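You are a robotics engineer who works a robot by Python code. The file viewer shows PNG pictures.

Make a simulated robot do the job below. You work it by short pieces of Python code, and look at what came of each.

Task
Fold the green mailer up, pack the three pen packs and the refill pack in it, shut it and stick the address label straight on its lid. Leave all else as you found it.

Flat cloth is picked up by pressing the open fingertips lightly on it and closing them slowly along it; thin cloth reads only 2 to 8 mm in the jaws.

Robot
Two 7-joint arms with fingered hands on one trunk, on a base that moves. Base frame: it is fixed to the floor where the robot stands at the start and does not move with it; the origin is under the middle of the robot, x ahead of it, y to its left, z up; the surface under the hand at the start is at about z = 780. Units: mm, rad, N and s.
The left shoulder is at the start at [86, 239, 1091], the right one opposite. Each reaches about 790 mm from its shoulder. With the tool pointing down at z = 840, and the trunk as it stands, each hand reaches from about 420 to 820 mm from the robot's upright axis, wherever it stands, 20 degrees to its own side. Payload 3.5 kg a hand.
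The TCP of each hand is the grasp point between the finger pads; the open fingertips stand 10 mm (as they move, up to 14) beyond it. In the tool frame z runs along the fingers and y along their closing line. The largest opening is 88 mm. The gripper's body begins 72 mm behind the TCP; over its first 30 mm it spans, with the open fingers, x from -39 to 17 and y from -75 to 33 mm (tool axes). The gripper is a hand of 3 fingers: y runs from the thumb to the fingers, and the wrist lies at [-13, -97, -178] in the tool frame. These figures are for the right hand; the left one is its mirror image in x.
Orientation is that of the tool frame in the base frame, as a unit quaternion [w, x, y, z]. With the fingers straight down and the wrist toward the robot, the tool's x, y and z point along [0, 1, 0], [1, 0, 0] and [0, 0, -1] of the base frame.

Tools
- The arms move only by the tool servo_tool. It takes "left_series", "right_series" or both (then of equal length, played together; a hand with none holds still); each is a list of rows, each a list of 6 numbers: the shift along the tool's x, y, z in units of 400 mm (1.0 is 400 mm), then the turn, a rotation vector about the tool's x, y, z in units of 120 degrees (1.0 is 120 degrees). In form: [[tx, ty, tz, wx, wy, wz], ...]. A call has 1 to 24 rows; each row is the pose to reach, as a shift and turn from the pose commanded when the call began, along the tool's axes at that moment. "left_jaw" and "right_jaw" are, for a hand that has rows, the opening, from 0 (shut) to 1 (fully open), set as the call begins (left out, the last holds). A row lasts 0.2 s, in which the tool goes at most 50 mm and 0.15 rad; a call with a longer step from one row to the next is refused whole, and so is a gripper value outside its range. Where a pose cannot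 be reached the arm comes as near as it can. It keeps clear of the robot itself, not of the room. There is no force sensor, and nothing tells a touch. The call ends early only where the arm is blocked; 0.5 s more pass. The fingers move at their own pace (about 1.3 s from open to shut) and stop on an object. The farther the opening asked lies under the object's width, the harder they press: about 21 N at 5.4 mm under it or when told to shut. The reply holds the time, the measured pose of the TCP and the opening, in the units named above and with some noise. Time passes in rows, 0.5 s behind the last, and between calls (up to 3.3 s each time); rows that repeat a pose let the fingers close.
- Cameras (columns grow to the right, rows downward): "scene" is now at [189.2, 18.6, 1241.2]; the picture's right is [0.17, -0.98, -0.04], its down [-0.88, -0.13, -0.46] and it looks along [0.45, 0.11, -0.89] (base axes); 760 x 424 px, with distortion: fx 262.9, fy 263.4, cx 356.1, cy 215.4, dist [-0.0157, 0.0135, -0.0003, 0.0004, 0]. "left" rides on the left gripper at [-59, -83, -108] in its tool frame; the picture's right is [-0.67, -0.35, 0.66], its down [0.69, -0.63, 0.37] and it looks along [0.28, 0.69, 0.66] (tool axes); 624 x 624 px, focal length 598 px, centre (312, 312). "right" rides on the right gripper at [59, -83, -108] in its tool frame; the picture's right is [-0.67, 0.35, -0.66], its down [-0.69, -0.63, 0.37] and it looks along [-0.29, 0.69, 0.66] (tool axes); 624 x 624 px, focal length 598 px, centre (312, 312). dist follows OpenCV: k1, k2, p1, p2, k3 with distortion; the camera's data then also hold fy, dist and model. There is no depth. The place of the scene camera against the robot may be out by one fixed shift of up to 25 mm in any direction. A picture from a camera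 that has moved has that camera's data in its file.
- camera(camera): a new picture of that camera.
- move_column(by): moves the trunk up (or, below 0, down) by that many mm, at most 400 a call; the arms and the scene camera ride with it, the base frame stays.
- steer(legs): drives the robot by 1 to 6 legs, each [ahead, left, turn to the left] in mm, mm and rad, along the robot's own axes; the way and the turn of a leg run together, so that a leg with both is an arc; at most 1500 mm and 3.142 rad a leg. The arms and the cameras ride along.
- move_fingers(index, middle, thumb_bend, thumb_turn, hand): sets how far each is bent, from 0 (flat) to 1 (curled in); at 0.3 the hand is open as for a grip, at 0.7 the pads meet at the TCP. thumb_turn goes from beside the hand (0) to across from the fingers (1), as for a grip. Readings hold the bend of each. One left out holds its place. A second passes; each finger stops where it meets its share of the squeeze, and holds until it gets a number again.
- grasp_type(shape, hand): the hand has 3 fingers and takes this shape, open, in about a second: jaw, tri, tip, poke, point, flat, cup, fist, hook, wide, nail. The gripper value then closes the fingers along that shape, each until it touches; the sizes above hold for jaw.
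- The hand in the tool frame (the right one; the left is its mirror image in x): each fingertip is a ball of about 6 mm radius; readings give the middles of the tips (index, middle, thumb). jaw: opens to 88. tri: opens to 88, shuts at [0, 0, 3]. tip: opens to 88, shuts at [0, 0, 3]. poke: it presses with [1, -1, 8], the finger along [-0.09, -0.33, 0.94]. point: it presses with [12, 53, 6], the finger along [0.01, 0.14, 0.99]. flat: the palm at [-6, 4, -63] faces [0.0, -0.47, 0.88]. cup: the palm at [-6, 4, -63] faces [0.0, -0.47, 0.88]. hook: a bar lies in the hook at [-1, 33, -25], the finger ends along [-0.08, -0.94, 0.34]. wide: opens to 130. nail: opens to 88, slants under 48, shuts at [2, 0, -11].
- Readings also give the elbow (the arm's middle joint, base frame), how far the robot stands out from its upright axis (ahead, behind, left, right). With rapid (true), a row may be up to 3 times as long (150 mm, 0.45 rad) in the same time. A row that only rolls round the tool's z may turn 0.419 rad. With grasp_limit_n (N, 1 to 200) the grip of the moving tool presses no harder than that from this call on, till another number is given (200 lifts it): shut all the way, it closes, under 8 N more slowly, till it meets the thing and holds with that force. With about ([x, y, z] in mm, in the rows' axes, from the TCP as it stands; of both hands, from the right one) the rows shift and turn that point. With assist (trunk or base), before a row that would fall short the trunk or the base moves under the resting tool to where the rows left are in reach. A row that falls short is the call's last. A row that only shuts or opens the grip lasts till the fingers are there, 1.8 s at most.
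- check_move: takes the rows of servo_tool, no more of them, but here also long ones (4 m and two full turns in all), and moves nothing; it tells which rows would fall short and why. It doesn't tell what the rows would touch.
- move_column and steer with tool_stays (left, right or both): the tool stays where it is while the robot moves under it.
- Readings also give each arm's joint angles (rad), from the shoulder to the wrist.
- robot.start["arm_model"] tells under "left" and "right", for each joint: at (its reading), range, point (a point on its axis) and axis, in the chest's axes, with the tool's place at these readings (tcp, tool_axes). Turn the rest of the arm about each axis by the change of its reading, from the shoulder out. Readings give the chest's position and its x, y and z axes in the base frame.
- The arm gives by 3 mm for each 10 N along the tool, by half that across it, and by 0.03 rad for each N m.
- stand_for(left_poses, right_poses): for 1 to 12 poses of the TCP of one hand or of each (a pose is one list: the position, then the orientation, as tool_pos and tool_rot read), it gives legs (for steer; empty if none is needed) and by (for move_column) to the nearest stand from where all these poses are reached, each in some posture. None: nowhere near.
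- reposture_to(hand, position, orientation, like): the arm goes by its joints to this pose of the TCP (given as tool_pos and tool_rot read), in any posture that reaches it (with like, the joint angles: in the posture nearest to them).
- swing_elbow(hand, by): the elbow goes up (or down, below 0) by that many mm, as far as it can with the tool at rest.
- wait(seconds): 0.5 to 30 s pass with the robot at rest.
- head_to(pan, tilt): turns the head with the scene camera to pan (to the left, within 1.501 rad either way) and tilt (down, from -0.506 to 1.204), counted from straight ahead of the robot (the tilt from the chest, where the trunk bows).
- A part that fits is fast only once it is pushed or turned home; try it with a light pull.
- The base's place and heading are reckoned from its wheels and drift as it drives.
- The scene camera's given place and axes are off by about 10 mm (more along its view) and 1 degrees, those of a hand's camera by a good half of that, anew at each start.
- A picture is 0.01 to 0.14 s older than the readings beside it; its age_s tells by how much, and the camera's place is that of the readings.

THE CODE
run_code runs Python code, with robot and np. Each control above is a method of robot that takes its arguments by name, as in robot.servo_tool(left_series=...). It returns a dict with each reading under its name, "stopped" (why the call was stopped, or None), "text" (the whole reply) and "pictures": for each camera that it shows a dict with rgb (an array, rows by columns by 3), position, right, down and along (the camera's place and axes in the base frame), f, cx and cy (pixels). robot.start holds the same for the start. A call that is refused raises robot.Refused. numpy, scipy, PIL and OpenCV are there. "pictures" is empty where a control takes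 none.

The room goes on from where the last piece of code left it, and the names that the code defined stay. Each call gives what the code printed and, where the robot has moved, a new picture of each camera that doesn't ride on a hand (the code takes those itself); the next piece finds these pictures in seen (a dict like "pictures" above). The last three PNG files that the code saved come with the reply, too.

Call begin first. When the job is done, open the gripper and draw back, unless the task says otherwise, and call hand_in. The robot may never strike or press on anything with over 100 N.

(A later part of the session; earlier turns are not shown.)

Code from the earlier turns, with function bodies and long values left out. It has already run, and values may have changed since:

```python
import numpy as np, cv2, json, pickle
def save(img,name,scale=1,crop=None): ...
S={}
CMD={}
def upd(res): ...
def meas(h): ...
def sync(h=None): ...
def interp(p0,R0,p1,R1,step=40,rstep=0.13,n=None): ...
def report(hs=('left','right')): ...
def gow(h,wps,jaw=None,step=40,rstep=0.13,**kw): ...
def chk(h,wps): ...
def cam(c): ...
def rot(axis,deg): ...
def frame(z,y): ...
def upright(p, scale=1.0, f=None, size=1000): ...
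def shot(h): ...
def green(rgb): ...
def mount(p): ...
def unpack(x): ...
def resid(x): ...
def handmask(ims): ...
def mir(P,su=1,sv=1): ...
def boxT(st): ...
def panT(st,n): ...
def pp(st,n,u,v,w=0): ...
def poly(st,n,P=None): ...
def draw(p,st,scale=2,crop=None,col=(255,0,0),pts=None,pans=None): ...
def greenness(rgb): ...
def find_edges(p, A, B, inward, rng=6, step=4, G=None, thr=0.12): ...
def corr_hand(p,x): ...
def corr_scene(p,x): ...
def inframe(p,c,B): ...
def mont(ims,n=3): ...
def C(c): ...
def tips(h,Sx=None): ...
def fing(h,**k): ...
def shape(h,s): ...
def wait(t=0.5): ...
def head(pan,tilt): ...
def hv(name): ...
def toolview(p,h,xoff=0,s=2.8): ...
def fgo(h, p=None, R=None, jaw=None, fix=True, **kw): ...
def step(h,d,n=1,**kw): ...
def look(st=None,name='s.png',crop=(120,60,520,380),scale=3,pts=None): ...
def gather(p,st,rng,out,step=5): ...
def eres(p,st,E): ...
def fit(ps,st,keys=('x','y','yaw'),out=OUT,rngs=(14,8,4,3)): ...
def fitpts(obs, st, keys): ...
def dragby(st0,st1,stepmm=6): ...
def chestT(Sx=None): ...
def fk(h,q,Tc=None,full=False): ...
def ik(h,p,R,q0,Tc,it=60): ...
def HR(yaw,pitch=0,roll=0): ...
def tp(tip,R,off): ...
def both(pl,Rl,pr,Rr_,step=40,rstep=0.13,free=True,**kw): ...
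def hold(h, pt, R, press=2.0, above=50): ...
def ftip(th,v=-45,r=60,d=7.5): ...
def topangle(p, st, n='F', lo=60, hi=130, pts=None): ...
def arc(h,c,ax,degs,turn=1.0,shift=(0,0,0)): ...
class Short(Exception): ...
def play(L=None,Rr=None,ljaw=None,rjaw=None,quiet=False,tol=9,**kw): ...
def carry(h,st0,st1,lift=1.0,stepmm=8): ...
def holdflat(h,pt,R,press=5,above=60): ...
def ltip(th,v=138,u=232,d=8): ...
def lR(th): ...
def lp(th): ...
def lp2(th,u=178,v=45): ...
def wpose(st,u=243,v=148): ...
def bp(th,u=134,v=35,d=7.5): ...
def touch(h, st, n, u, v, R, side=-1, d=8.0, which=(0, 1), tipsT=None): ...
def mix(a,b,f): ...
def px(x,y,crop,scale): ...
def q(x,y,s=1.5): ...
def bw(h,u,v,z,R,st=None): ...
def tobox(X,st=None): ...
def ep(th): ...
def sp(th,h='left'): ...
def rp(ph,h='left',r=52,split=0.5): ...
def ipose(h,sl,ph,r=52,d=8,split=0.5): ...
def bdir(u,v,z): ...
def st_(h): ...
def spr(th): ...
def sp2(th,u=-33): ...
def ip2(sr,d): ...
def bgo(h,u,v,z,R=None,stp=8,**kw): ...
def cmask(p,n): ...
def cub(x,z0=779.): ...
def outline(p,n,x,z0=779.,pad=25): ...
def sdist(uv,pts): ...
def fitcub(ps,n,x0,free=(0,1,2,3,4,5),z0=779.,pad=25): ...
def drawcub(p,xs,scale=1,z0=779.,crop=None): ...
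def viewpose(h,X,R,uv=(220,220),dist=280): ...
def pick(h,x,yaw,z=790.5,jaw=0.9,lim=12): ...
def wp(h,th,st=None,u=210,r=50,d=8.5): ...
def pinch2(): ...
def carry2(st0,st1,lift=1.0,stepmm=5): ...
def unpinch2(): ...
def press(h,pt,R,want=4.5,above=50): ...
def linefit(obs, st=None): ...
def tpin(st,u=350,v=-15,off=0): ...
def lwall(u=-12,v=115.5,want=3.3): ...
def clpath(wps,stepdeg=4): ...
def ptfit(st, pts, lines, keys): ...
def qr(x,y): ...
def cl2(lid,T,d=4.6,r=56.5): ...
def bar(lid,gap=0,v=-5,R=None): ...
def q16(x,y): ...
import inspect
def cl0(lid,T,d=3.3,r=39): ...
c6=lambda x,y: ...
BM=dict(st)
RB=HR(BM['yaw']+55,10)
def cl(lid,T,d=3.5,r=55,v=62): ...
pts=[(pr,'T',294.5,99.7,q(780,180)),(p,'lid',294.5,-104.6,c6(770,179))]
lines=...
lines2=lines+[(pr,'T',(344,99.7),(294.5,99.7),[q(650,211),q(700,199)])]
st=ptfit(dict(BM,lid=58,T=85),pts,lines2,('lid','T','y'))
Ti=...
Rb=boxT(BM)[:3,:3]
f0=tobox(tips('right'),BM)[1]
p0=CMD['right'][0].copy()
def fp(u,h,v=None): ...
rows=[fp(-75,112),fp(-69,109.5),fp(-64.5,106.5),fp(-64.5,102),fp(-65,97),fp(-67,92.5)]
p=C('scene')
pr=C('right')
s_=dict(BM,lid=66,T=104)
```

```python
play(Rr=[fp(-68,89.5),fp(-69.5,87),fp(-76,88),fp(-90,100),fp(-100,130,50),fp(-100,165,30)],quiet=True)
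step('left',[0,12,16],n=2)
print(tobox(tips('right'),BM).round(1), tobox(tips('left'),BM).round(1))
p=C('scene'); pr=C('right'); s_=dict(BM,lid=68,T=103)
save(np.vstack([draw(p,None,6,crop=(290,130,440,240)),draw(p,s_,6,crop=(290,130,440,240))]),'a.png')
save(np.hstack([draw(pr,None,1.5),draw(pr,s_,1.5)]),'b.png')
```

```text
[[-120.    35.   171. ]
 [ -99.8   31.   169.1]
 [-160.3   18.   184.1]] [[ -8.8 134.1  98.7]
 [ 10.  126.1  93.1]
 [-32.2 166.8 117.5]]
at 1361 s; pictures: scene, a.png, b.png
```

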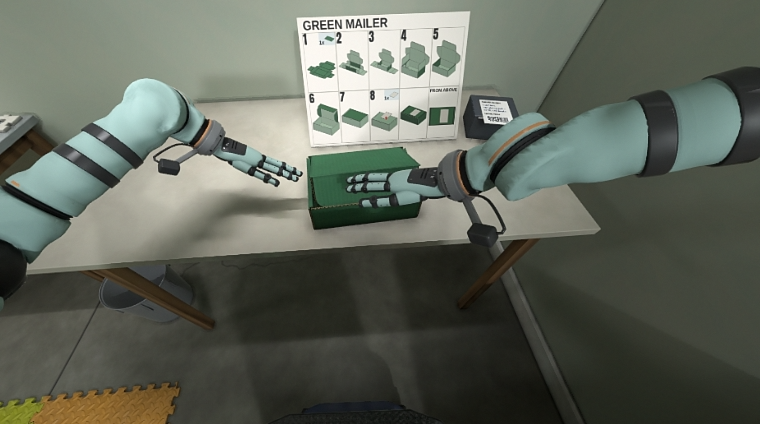

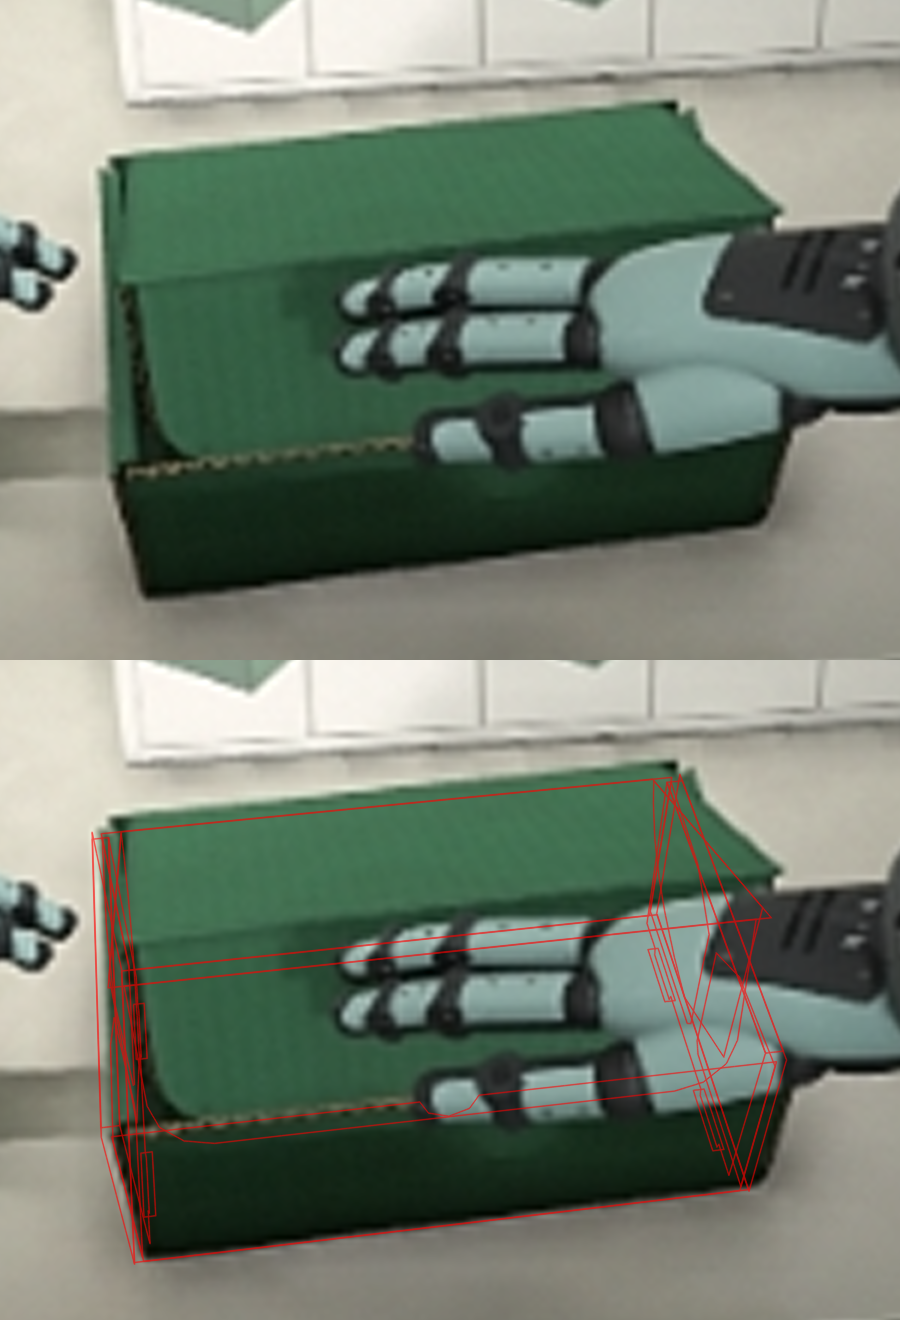

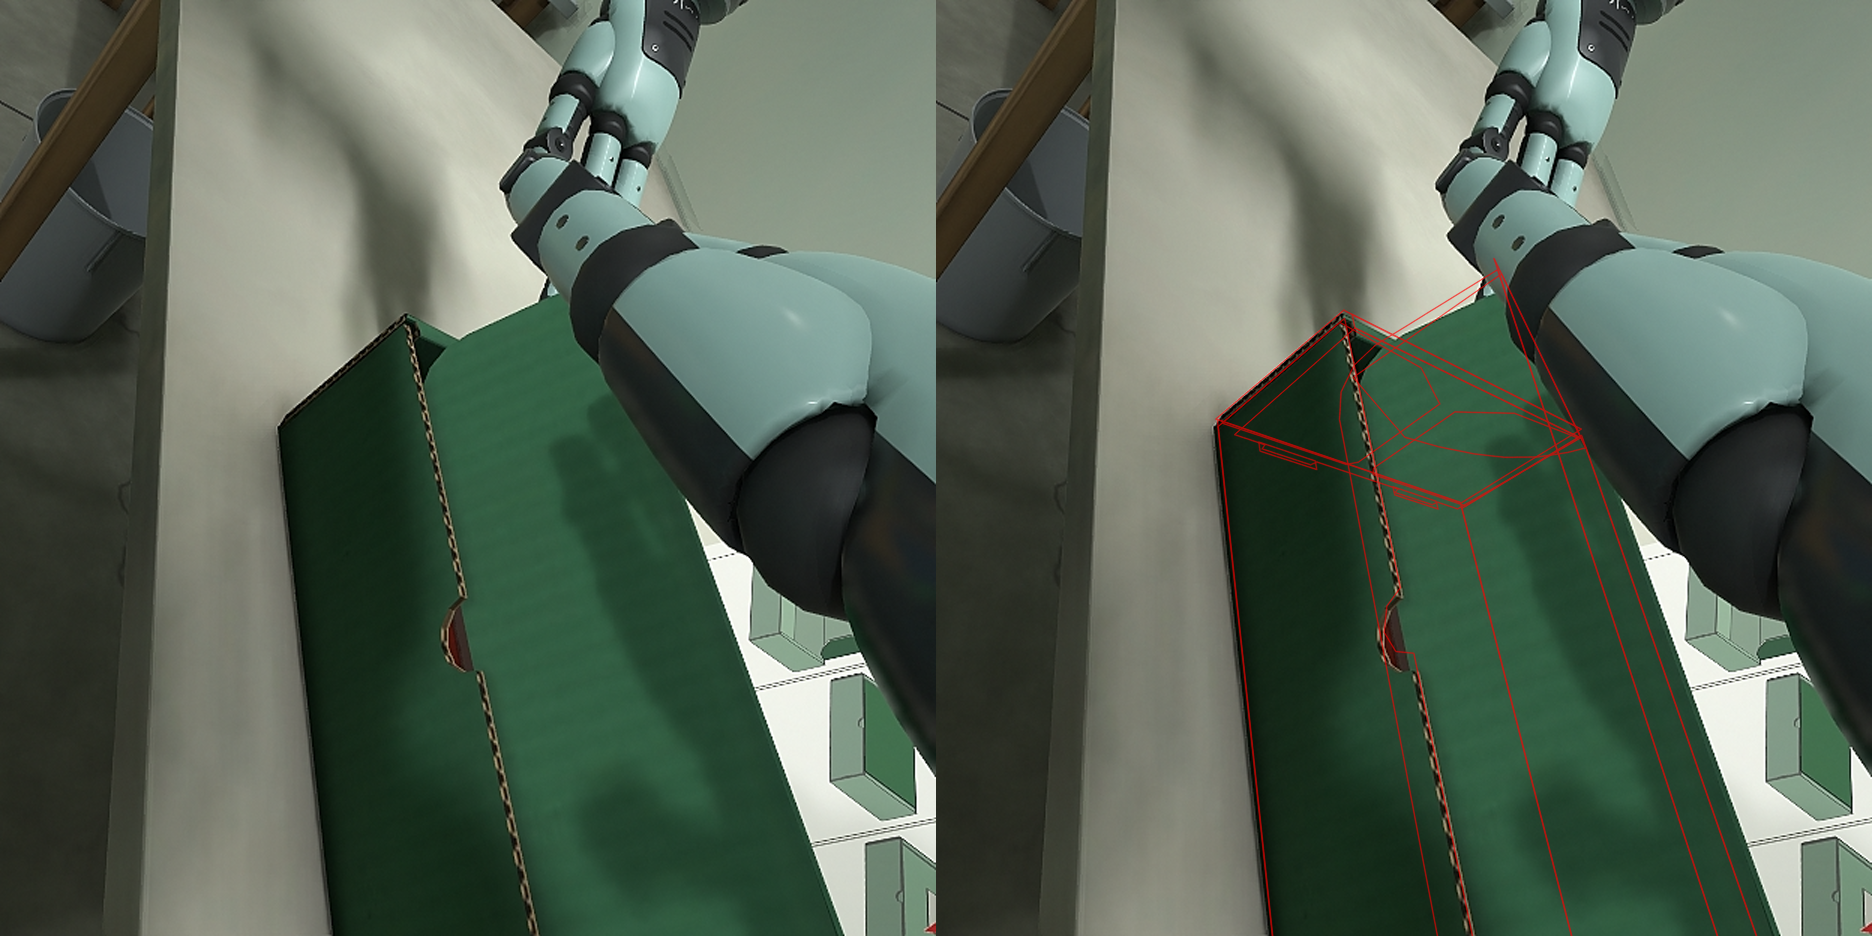

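```python
BM.update(y=BM['y']-4,x=BM['x']-0.5)
def lp(a,d=5,u=272,v=0): return touch('right',dict(BM,lid=a),'lid',u,v,RB,d=d)
sync('right')
rows=interp(*CMD['right'],*lp(62,22),step=25)+[lp(62,12),lp(63)]+[lp(a) for a in (66,70,74,78,81)]
play(Rr=rows)
print(tobox(tips('right'),BM).round(1))
p=C('scene'); pr=C('right'); s_=dict(BM,lid=81,T=97)
save(np.vstack([draw(p,None,6,crop=(290,130,440,240)),draw(p,s_,6,crop=(290,130,440,240))]),'a.png')
save(np.hstack([draw(pr,None,1.5),draw(C('left'),None,1.5)]),'b.png')
```

```text
right pos [305.2 -64.2 843.8] err [ 0.5 -1.7 -3.2] rerr [ 0.004  0.002 -0.004] gap 0.1 t 1363.2
[[-56.1  -1.1  97.5]
 [-34.4  -3.4  95.2]
 [-96.  -16.5 110.7]]
at 1363 s; pictures: scene, a.png, b.png
```

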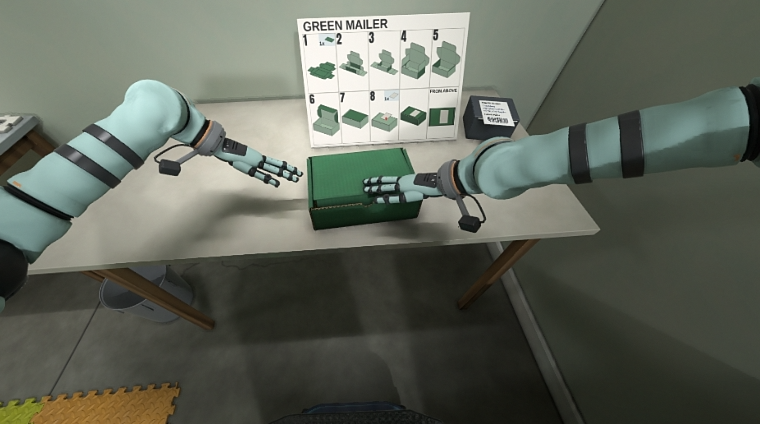

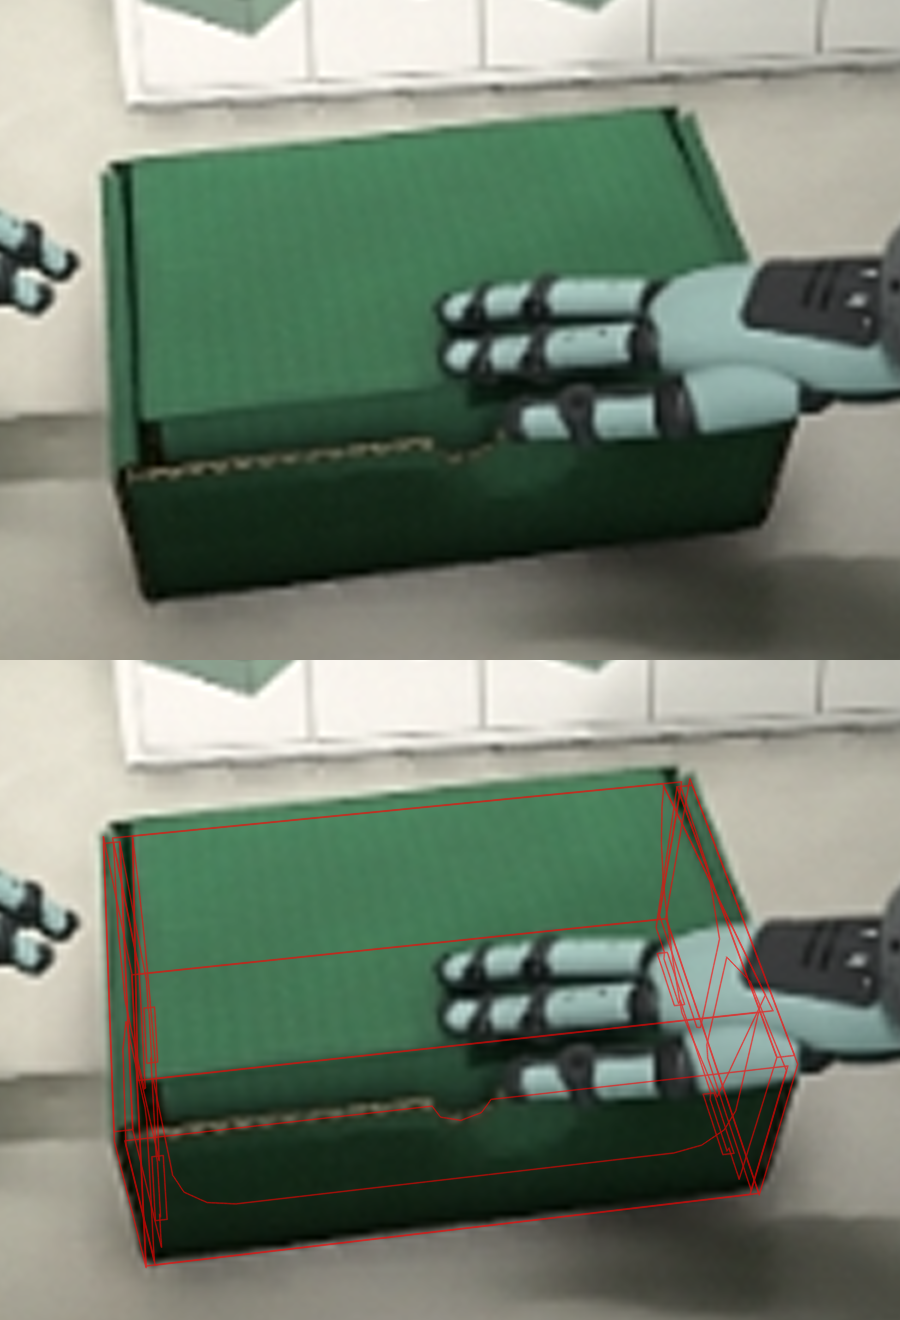

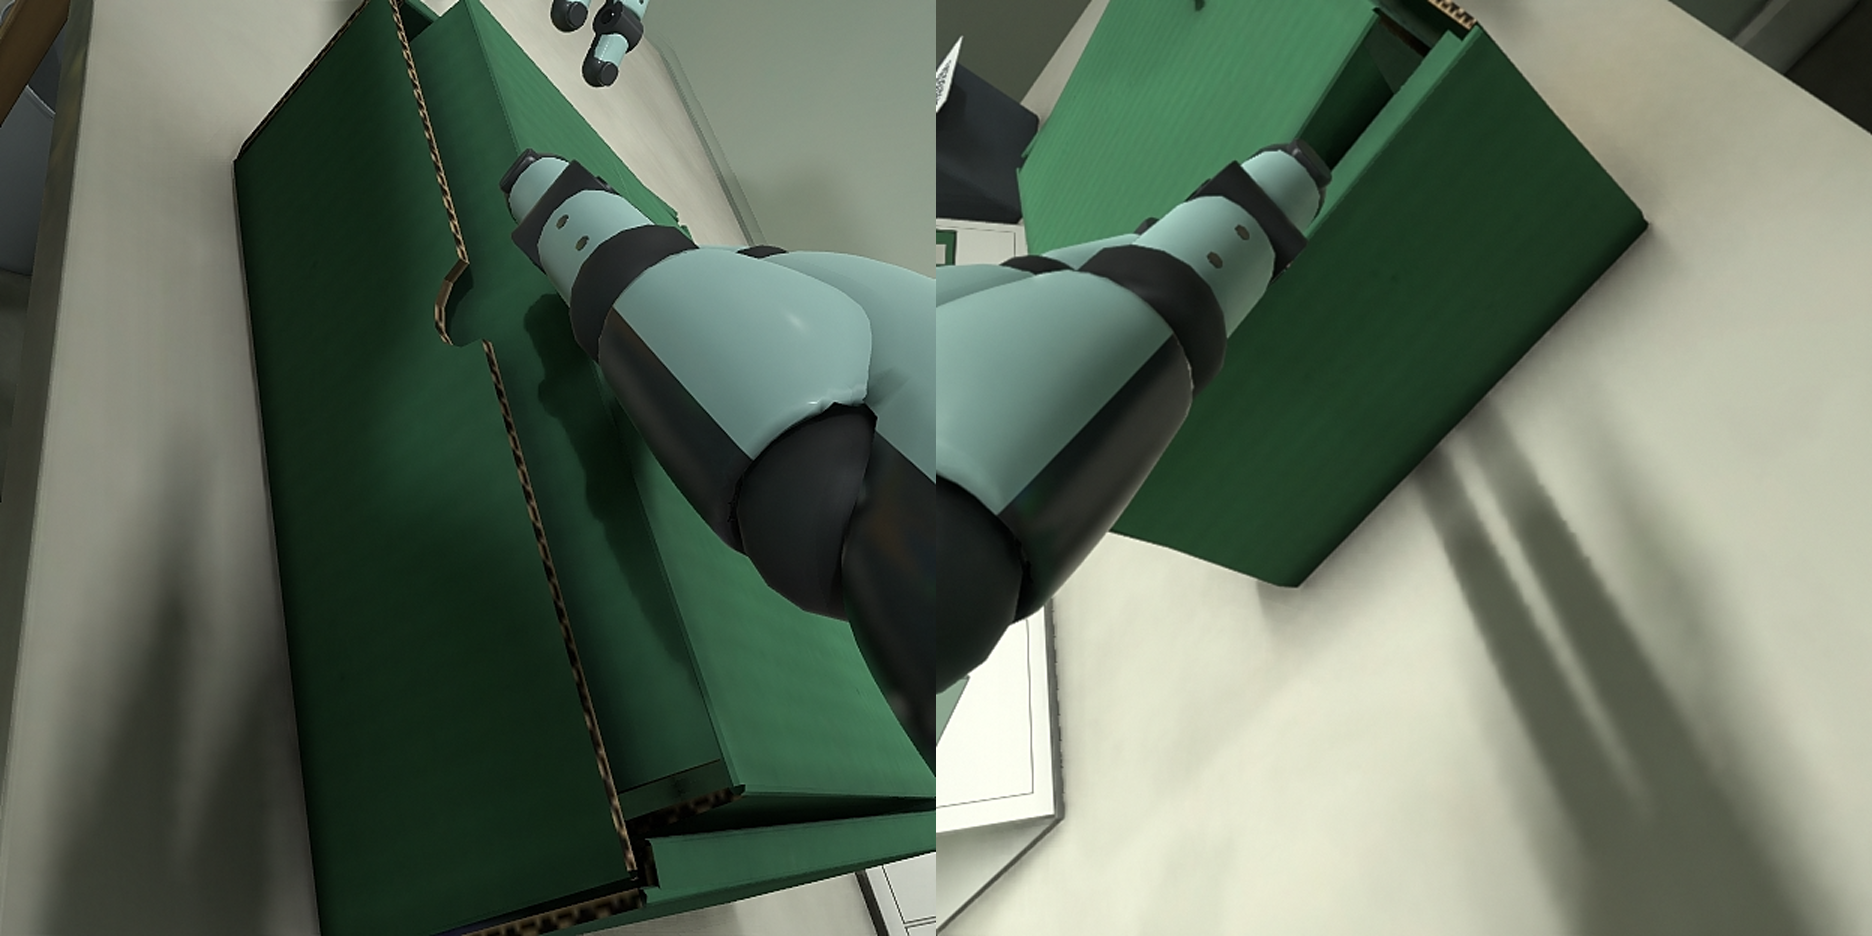

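```python
sync('right')
for a in (85,88,90,91.2):
    play(Rr=[lp(a,d=5)]*2,quiet=True); print(a,(meas('right')[0]-CMD['right'][0]).round(1),tobox(tips('right'),BM)[:2].round(1).tolist())
p=C('scene'); pr=C('right'); s_=dict(BM,lid=90,T=90)
save(np.vstack([draw(p,None,6,crop=(290,130,440,240)),draw(p,s_,6,crop=(290,130,440,240))]),'a.png')
save(np.hstack([draw(pr,None,1.5),draw(C('left'),None,1.5)]),'b.png')
```

```text
85 [-0.9  0.9 -0.2] [[-59.2, 2.4, 93.5], [-38.5, -1.2, 89.5]]
88 [-0.8  1.1 -1.6] [[-59.3, 2.9, 86.8], [-38.6, -0.7, 82.7]]
90 [ 0.4 -1.  -0.4] [[-58.6, 0.8, 83.9], [-38.7, -1.5, 80.3]]
91.2 [-1.3 -0.7  0. ] [[-60.2, 0.5, 81.7], [-38.4, -1.8, 79.4]]
at 1367 s; pictures: scene, a.png, b.png
```

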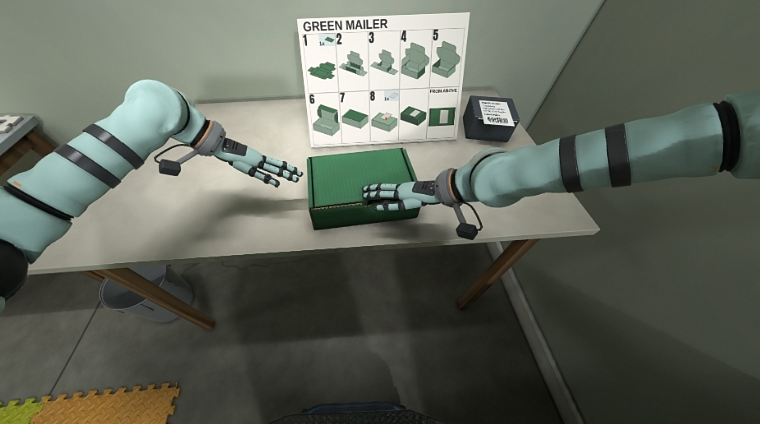

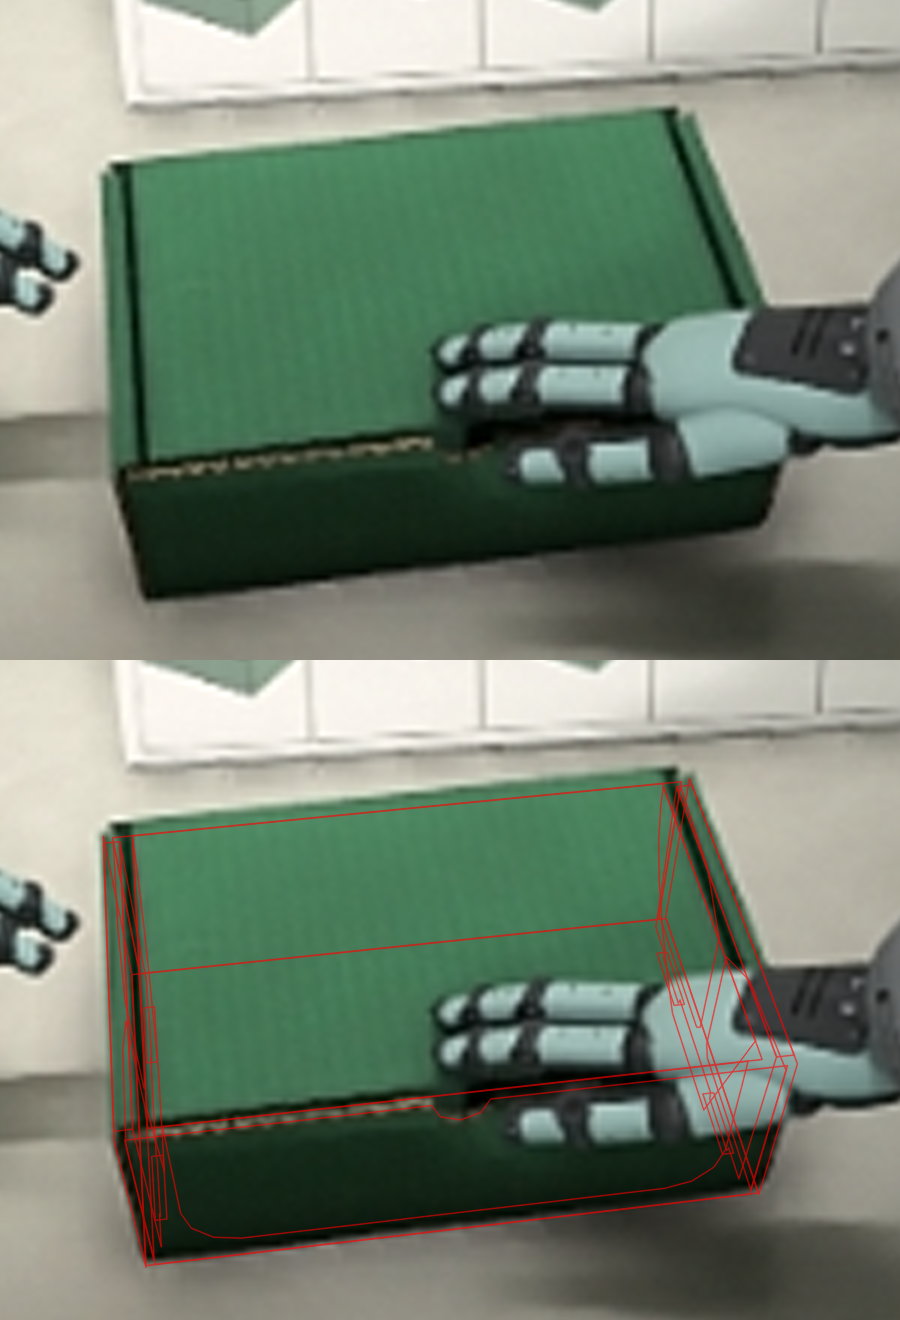

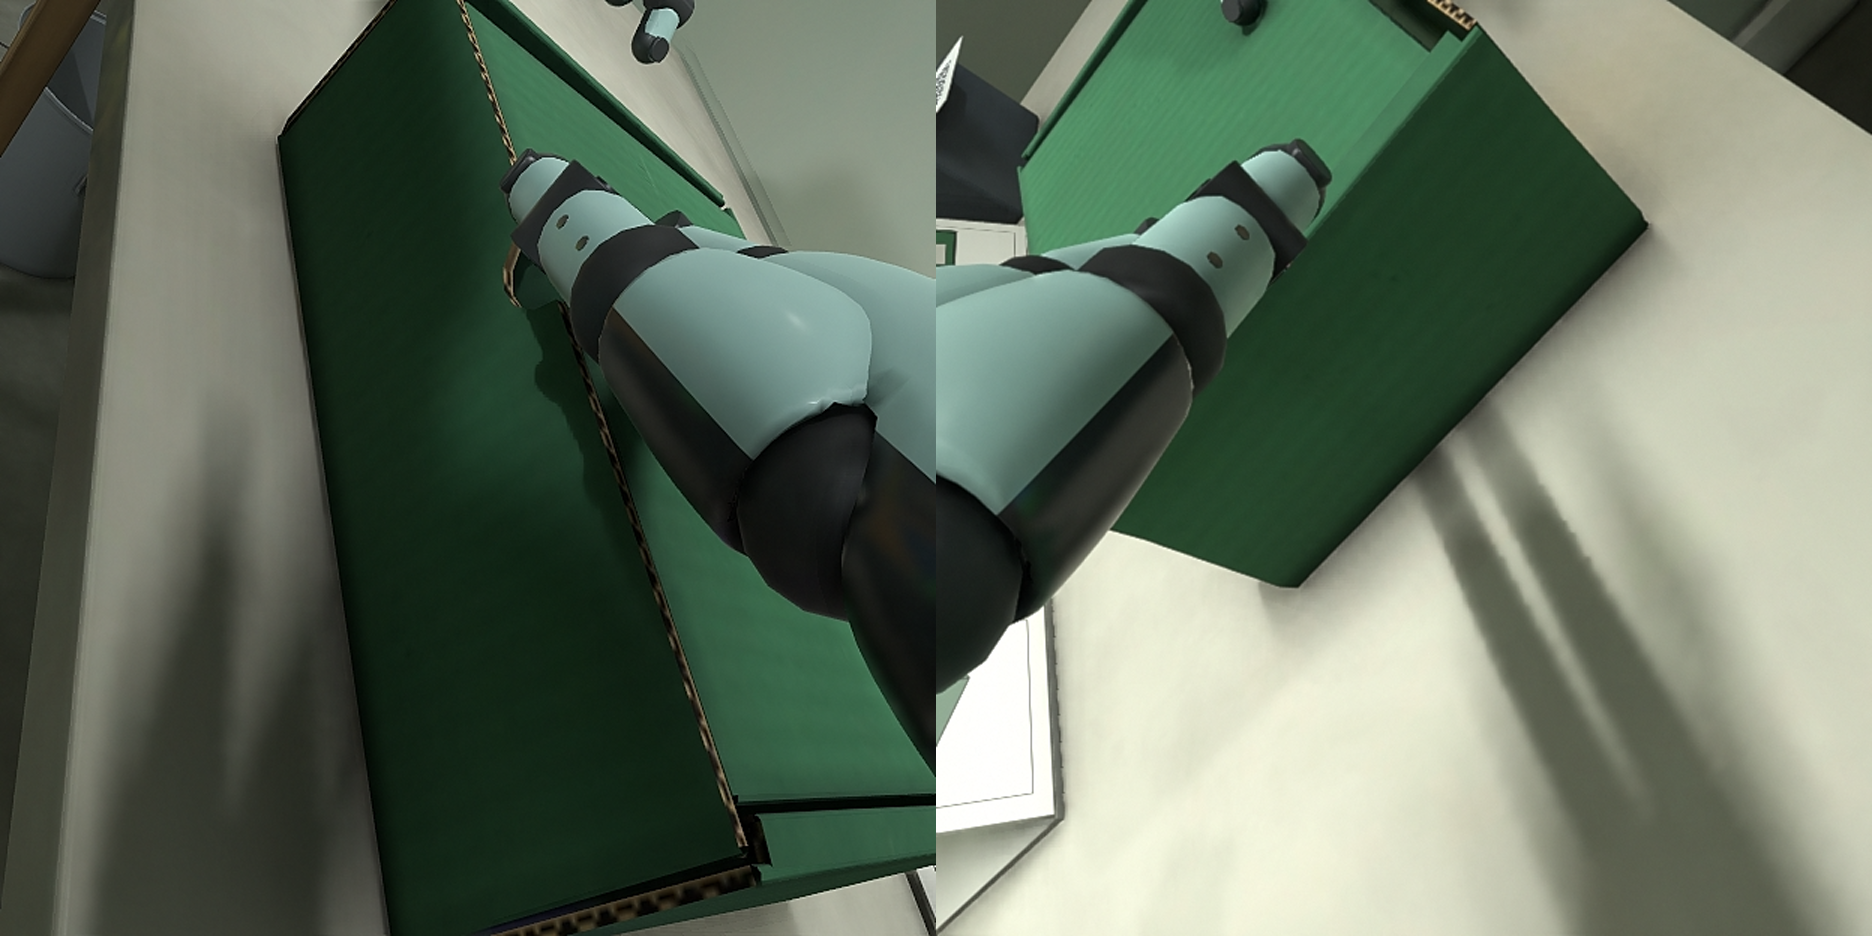

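```python
step('right',[0,0,-1.5]); print((meas('right')[0]-CMD['right'][0]).round(1),tobox(tips('right'),BM)[:2].round(1).tolist())
wait(15)
pA=C('left')
step('right',[0,0,8],n=3); step('right',[-10,-10,25],n=2); wait(2)
p=C('scene'); pr=C('right'); pl=C('left')
save(draw(p,None,6,crop=(290,130,440,240)),'a.png')
save(np.hstack([draw(pr,None,1.5),draw(pl,None,1.5)]),'b.png')
```

```text
[-0.8 -1.2 -0.6] [[-59.9, -0.1, 79.7], [-38.1, -2.4, 77.5]]
at 1386 s; pictures: scene, a.png, b.png
```

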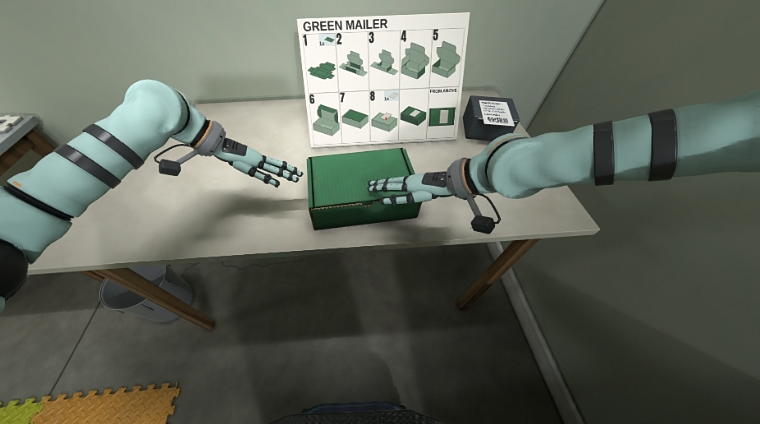

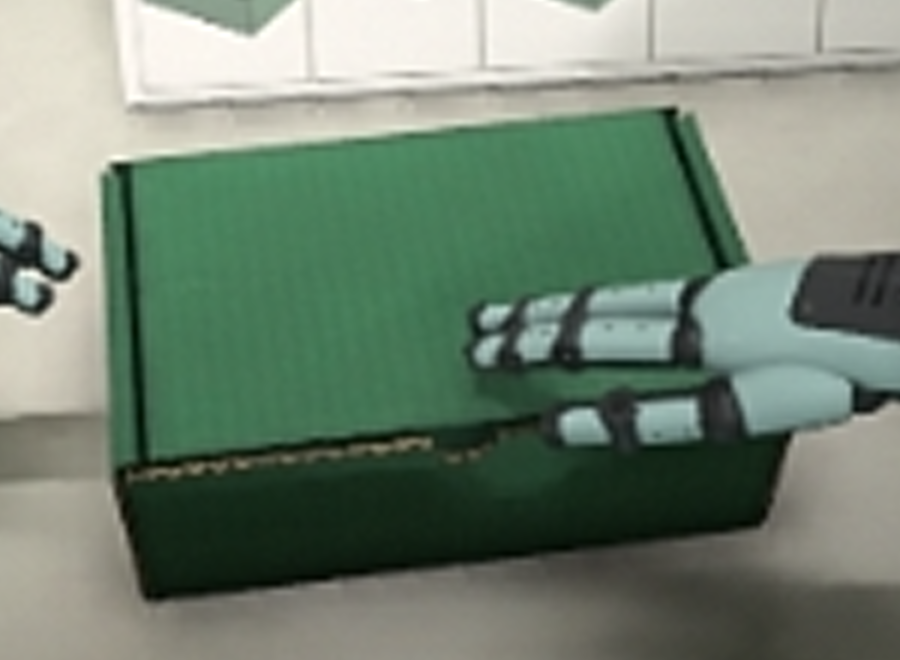

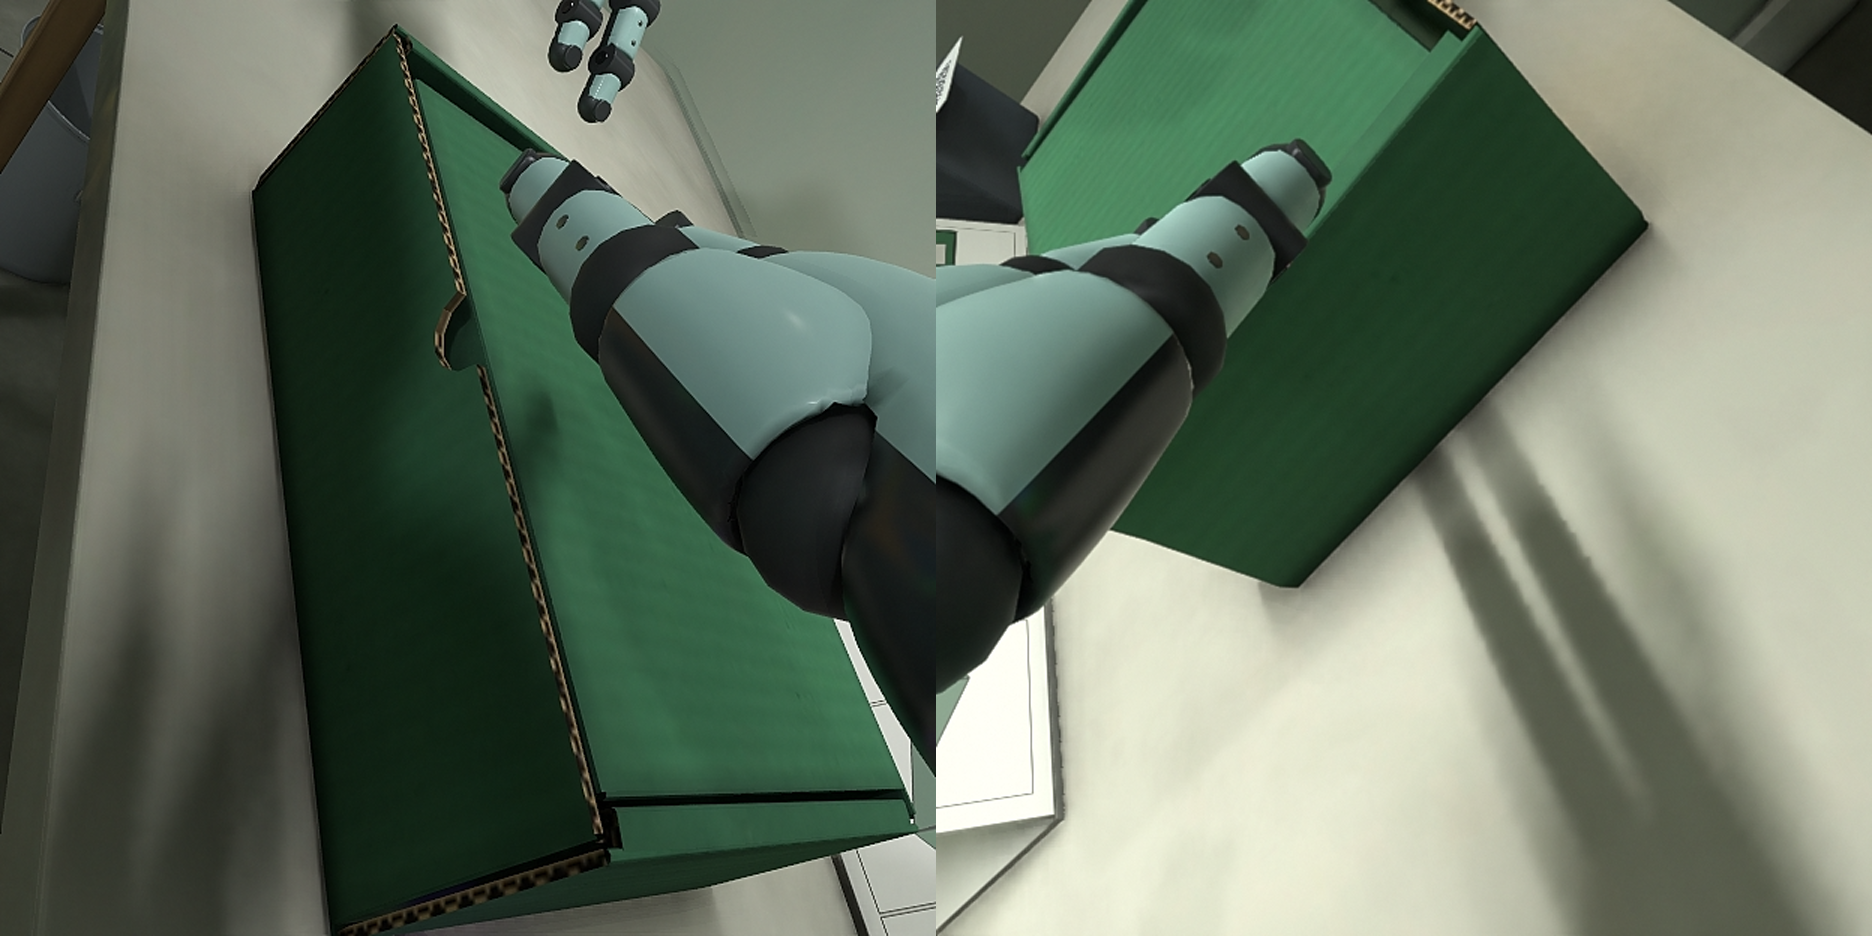

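```python
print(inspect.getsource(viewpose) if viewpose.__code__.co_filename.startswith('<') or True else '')
step('left',[-20,60,80],n=3); step('right',[0,-30,70],n=3)
report()
p=C('scene')
save(draw(p,None,6,crop=(420,70,560,170)),'a.png')
save(draw(p,None,6,crop=(290,130,440,240)),'b.png')
save(draw(p,None,8,crop=(365,80,470,140)),'c.png')
print(S['text'])
```

```text
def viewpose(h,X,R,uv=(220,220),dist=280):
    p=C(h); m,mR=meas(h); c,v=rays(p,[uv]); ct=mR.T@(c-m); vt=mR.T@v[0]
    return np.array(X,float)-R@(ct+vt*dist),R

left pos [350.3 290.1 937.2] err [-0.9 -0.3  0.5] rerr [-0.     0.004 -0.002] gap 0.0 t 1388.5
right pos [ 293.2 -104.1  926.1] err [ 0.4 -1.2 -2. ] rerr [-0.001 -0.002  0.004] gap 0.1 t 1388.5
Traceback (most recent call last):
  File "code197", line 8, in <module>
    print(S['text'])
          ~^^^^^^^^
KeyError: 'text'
at 1388 s; pictures: scene, a.png, b.png, c.png
```

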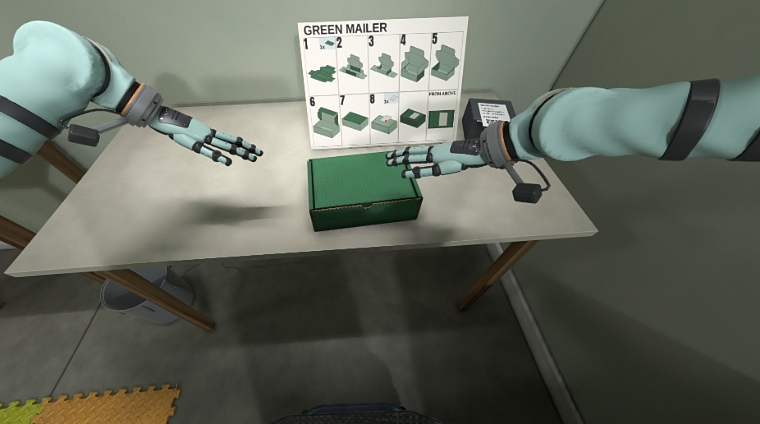

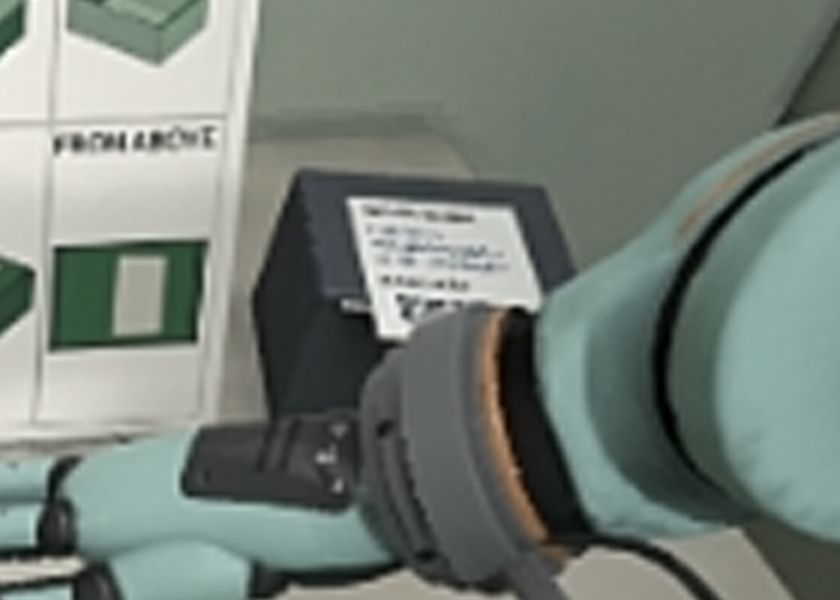

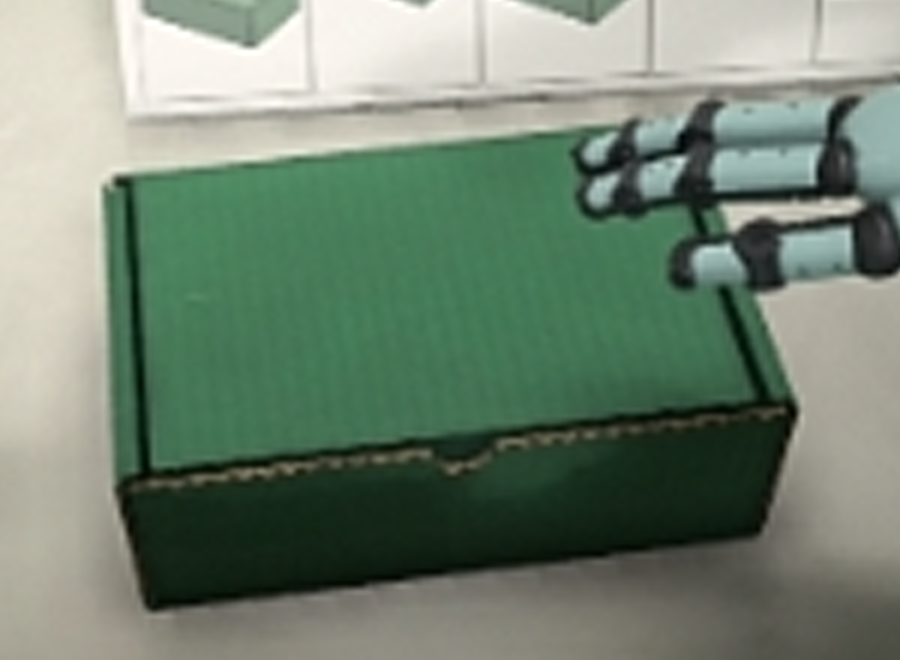

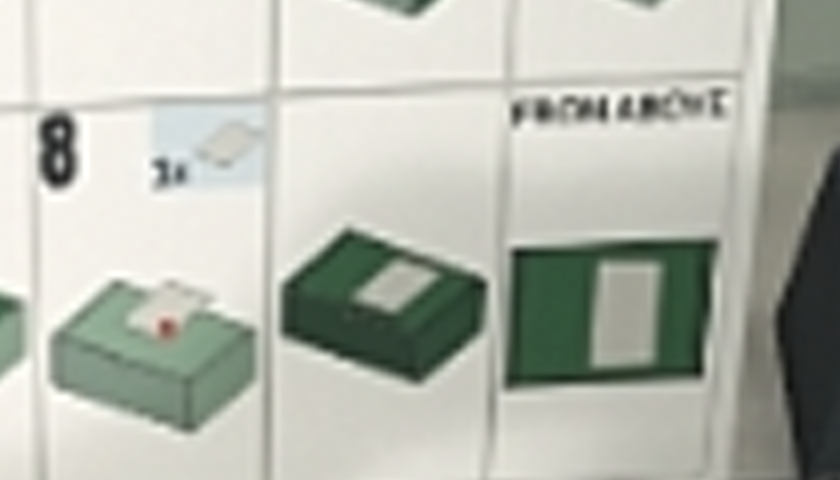

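```python
print({k:v for k,v in S.items() if k not in('pictures',) and 'joint' not in k})
shape('right','jaw')
XL=np.array([620,-355,860.])
for yaw,pit in ((0,0),(20,0),(-20,0),(0,20),(20,20)):
    P_,R_=viewpose('right',XL,HR(yaw,pit),(250,300),260); print(yaw,pit,P_.round(), (P_+R_@np.array([-13,-97,-178])).round())
```

```text
{'stopped': None, 'time': 1388.5, 'left_tool_pos': [350.3, 290.1, 937.2], 'left_tool_rot': [0.0, 0.999, 0.048, -0.002], 'left_finger_gap': 0.0, 'left_shape': 'flat', 'left_bend': [0.0, 0.0, 0.32, 0.0], 'left_fingertips': [[-9.5, 80.8, -21.4], [8.7, 88.6, -17.6], [-33.1, 48.2, -40.1]], 'left_elbow': [81.2, 506.5, 1058.7], 'right_tool_pos': [293.2, -104.1, 926.1], 'right_tool_rot': [0.023, 0.251, 0.964, 0.084], 'right_finger_gap': 0.1, 'right_shape': 'flat', 'right_bend': [0.0, 0.0, 0.7, 0.0], 'right_fingertips': [[10.1, 80.5, -21.1], [-8.4, 89.2, -16.0], [33.7, 47.1, -39.4]], 'right_elbow': [42.6, -407.2, 1192.7], 'trunk travel left (down, up)': [-169.0, 285.0], 'robot x, y, heading': [-225.3, 55.5, -0.006], 'stands out': [636.0, 264.0, 510.0, 548.0], 'chest position': [-182.9, 47.5, 1094.2], 'chest axes': [[0.976, -0.0052, -0.2178], [0.0072, 0.9999, 0.0086], [0.2178, -0.01, 0.9759]], 'head pan, tilt': [0.0, 0.7], 'right hand out of reach, approached as far as the arm can': 'row 3 (row 3: the arm is stretched; short by 9.0 mm and 0.035 rad)', 'left hand out of reach, approached as far as the arm can': 'row 10 (row 10: the arm is stretched; short by 17.0 mm and 0.0 rad)', 'cut short': 'leg 1'}
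0 0 [ 535. -358.  935.] [ 438. -371. 1113.]
20 0 [ 541. -387.  935.] [ 454. -432. 1113.]
-20 0 [ 539. -329.  935.] [ 443. -308. 1113.]
0 20 [ 514. -358.  901.] [ 362. -371. 1036.]
20 20 [ 521. -394.  901.] [ 383. -458. 1036.]
at 1390 s; pictures: scene
```

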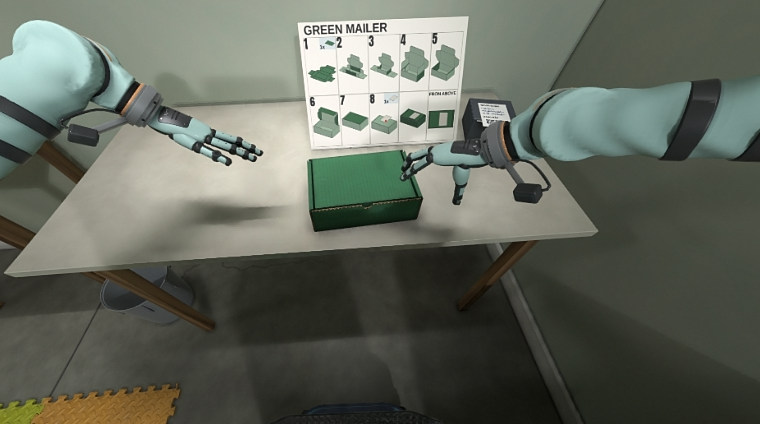

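```python
step('right',[0,-20,30],n=2)
r=upd(robot.steer(legs=[[110,-40,0]])); print(r['stopped'],S['robot x, y, heading']); sync()
LV=[]
P_,R_=viewpose('right',XL,HR(0,0),(230,330),290); print(P_)
fgo('right',P_,R_); wait(0.5); LV.append(C('right'))
p=C('scene'); save(draw(LV[-1],None,1.5),'b.png')
```

```text
None [-115.6, 19.1, -0.003]
[ 528.528 -348.352  967.1  ]
right pos [ 527.9 -348.9  966.7] err [-0.6 -0.5 -0.4] rerr [0.003 0.003 0.   ] gap 80.7 t 1398.4
at 1399 s; pictures: scene, b.png
```

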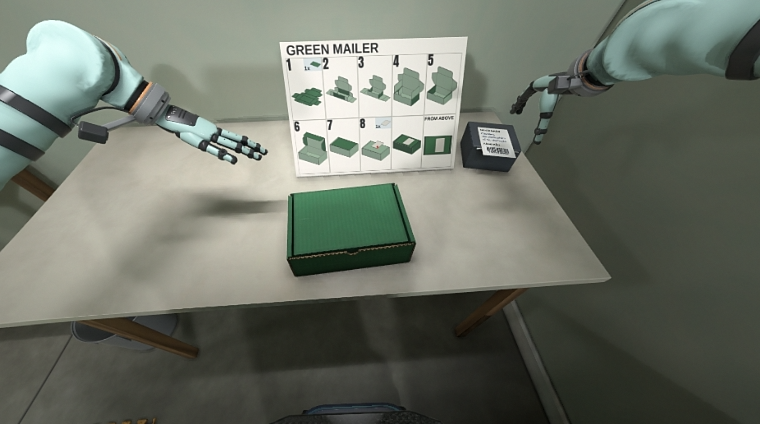

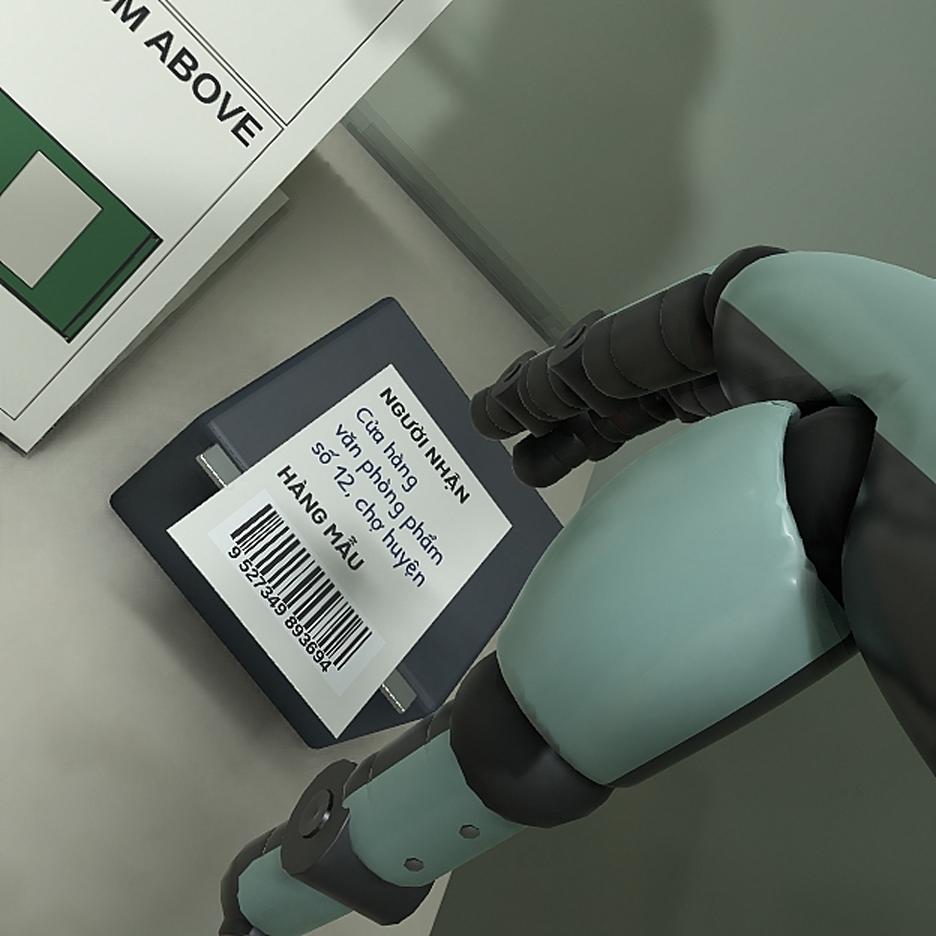

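```python
P_,R_=viewpose('right',XL,HR(-10,30),(220,330),270); print(P_)
fgo('right',P_,R_); wait(0.5); LV.append(C('right'))
P_,R_=viewpose('right',XL,HR(35,15),(220,330),300); print(P_, (P_+R_@np.array([-13,-97,-178])).round())
fgo('right',P_,R_); wait(0.5); LV.append(C('right')); print(S['right_elbow'])
save(np.hstack([draw(LV[1],None,1.5),draw(LV[2],None,1.5)]),'b.png')
```

```text
[ 507.192 -336.694  903.793]
right pos [ 506.9 -336.   903.9] err [-0.3  0.7  0.1] rerr [-0.007  0.    -0.002] gap 80.7 t 1403.7
[ 515.355 -422.44   949.657] [ 408. -513. 1096.]
right pos [ 516.1 -423.   948.7] err [ 0.7 -0.6 -1. ] rerr [ 0.004  0.003 -0.   ] gap 80.7 t 1407.9
[143.6, -451.0, 1206.3]
at 1409 s; pictures: scene, b.png
```

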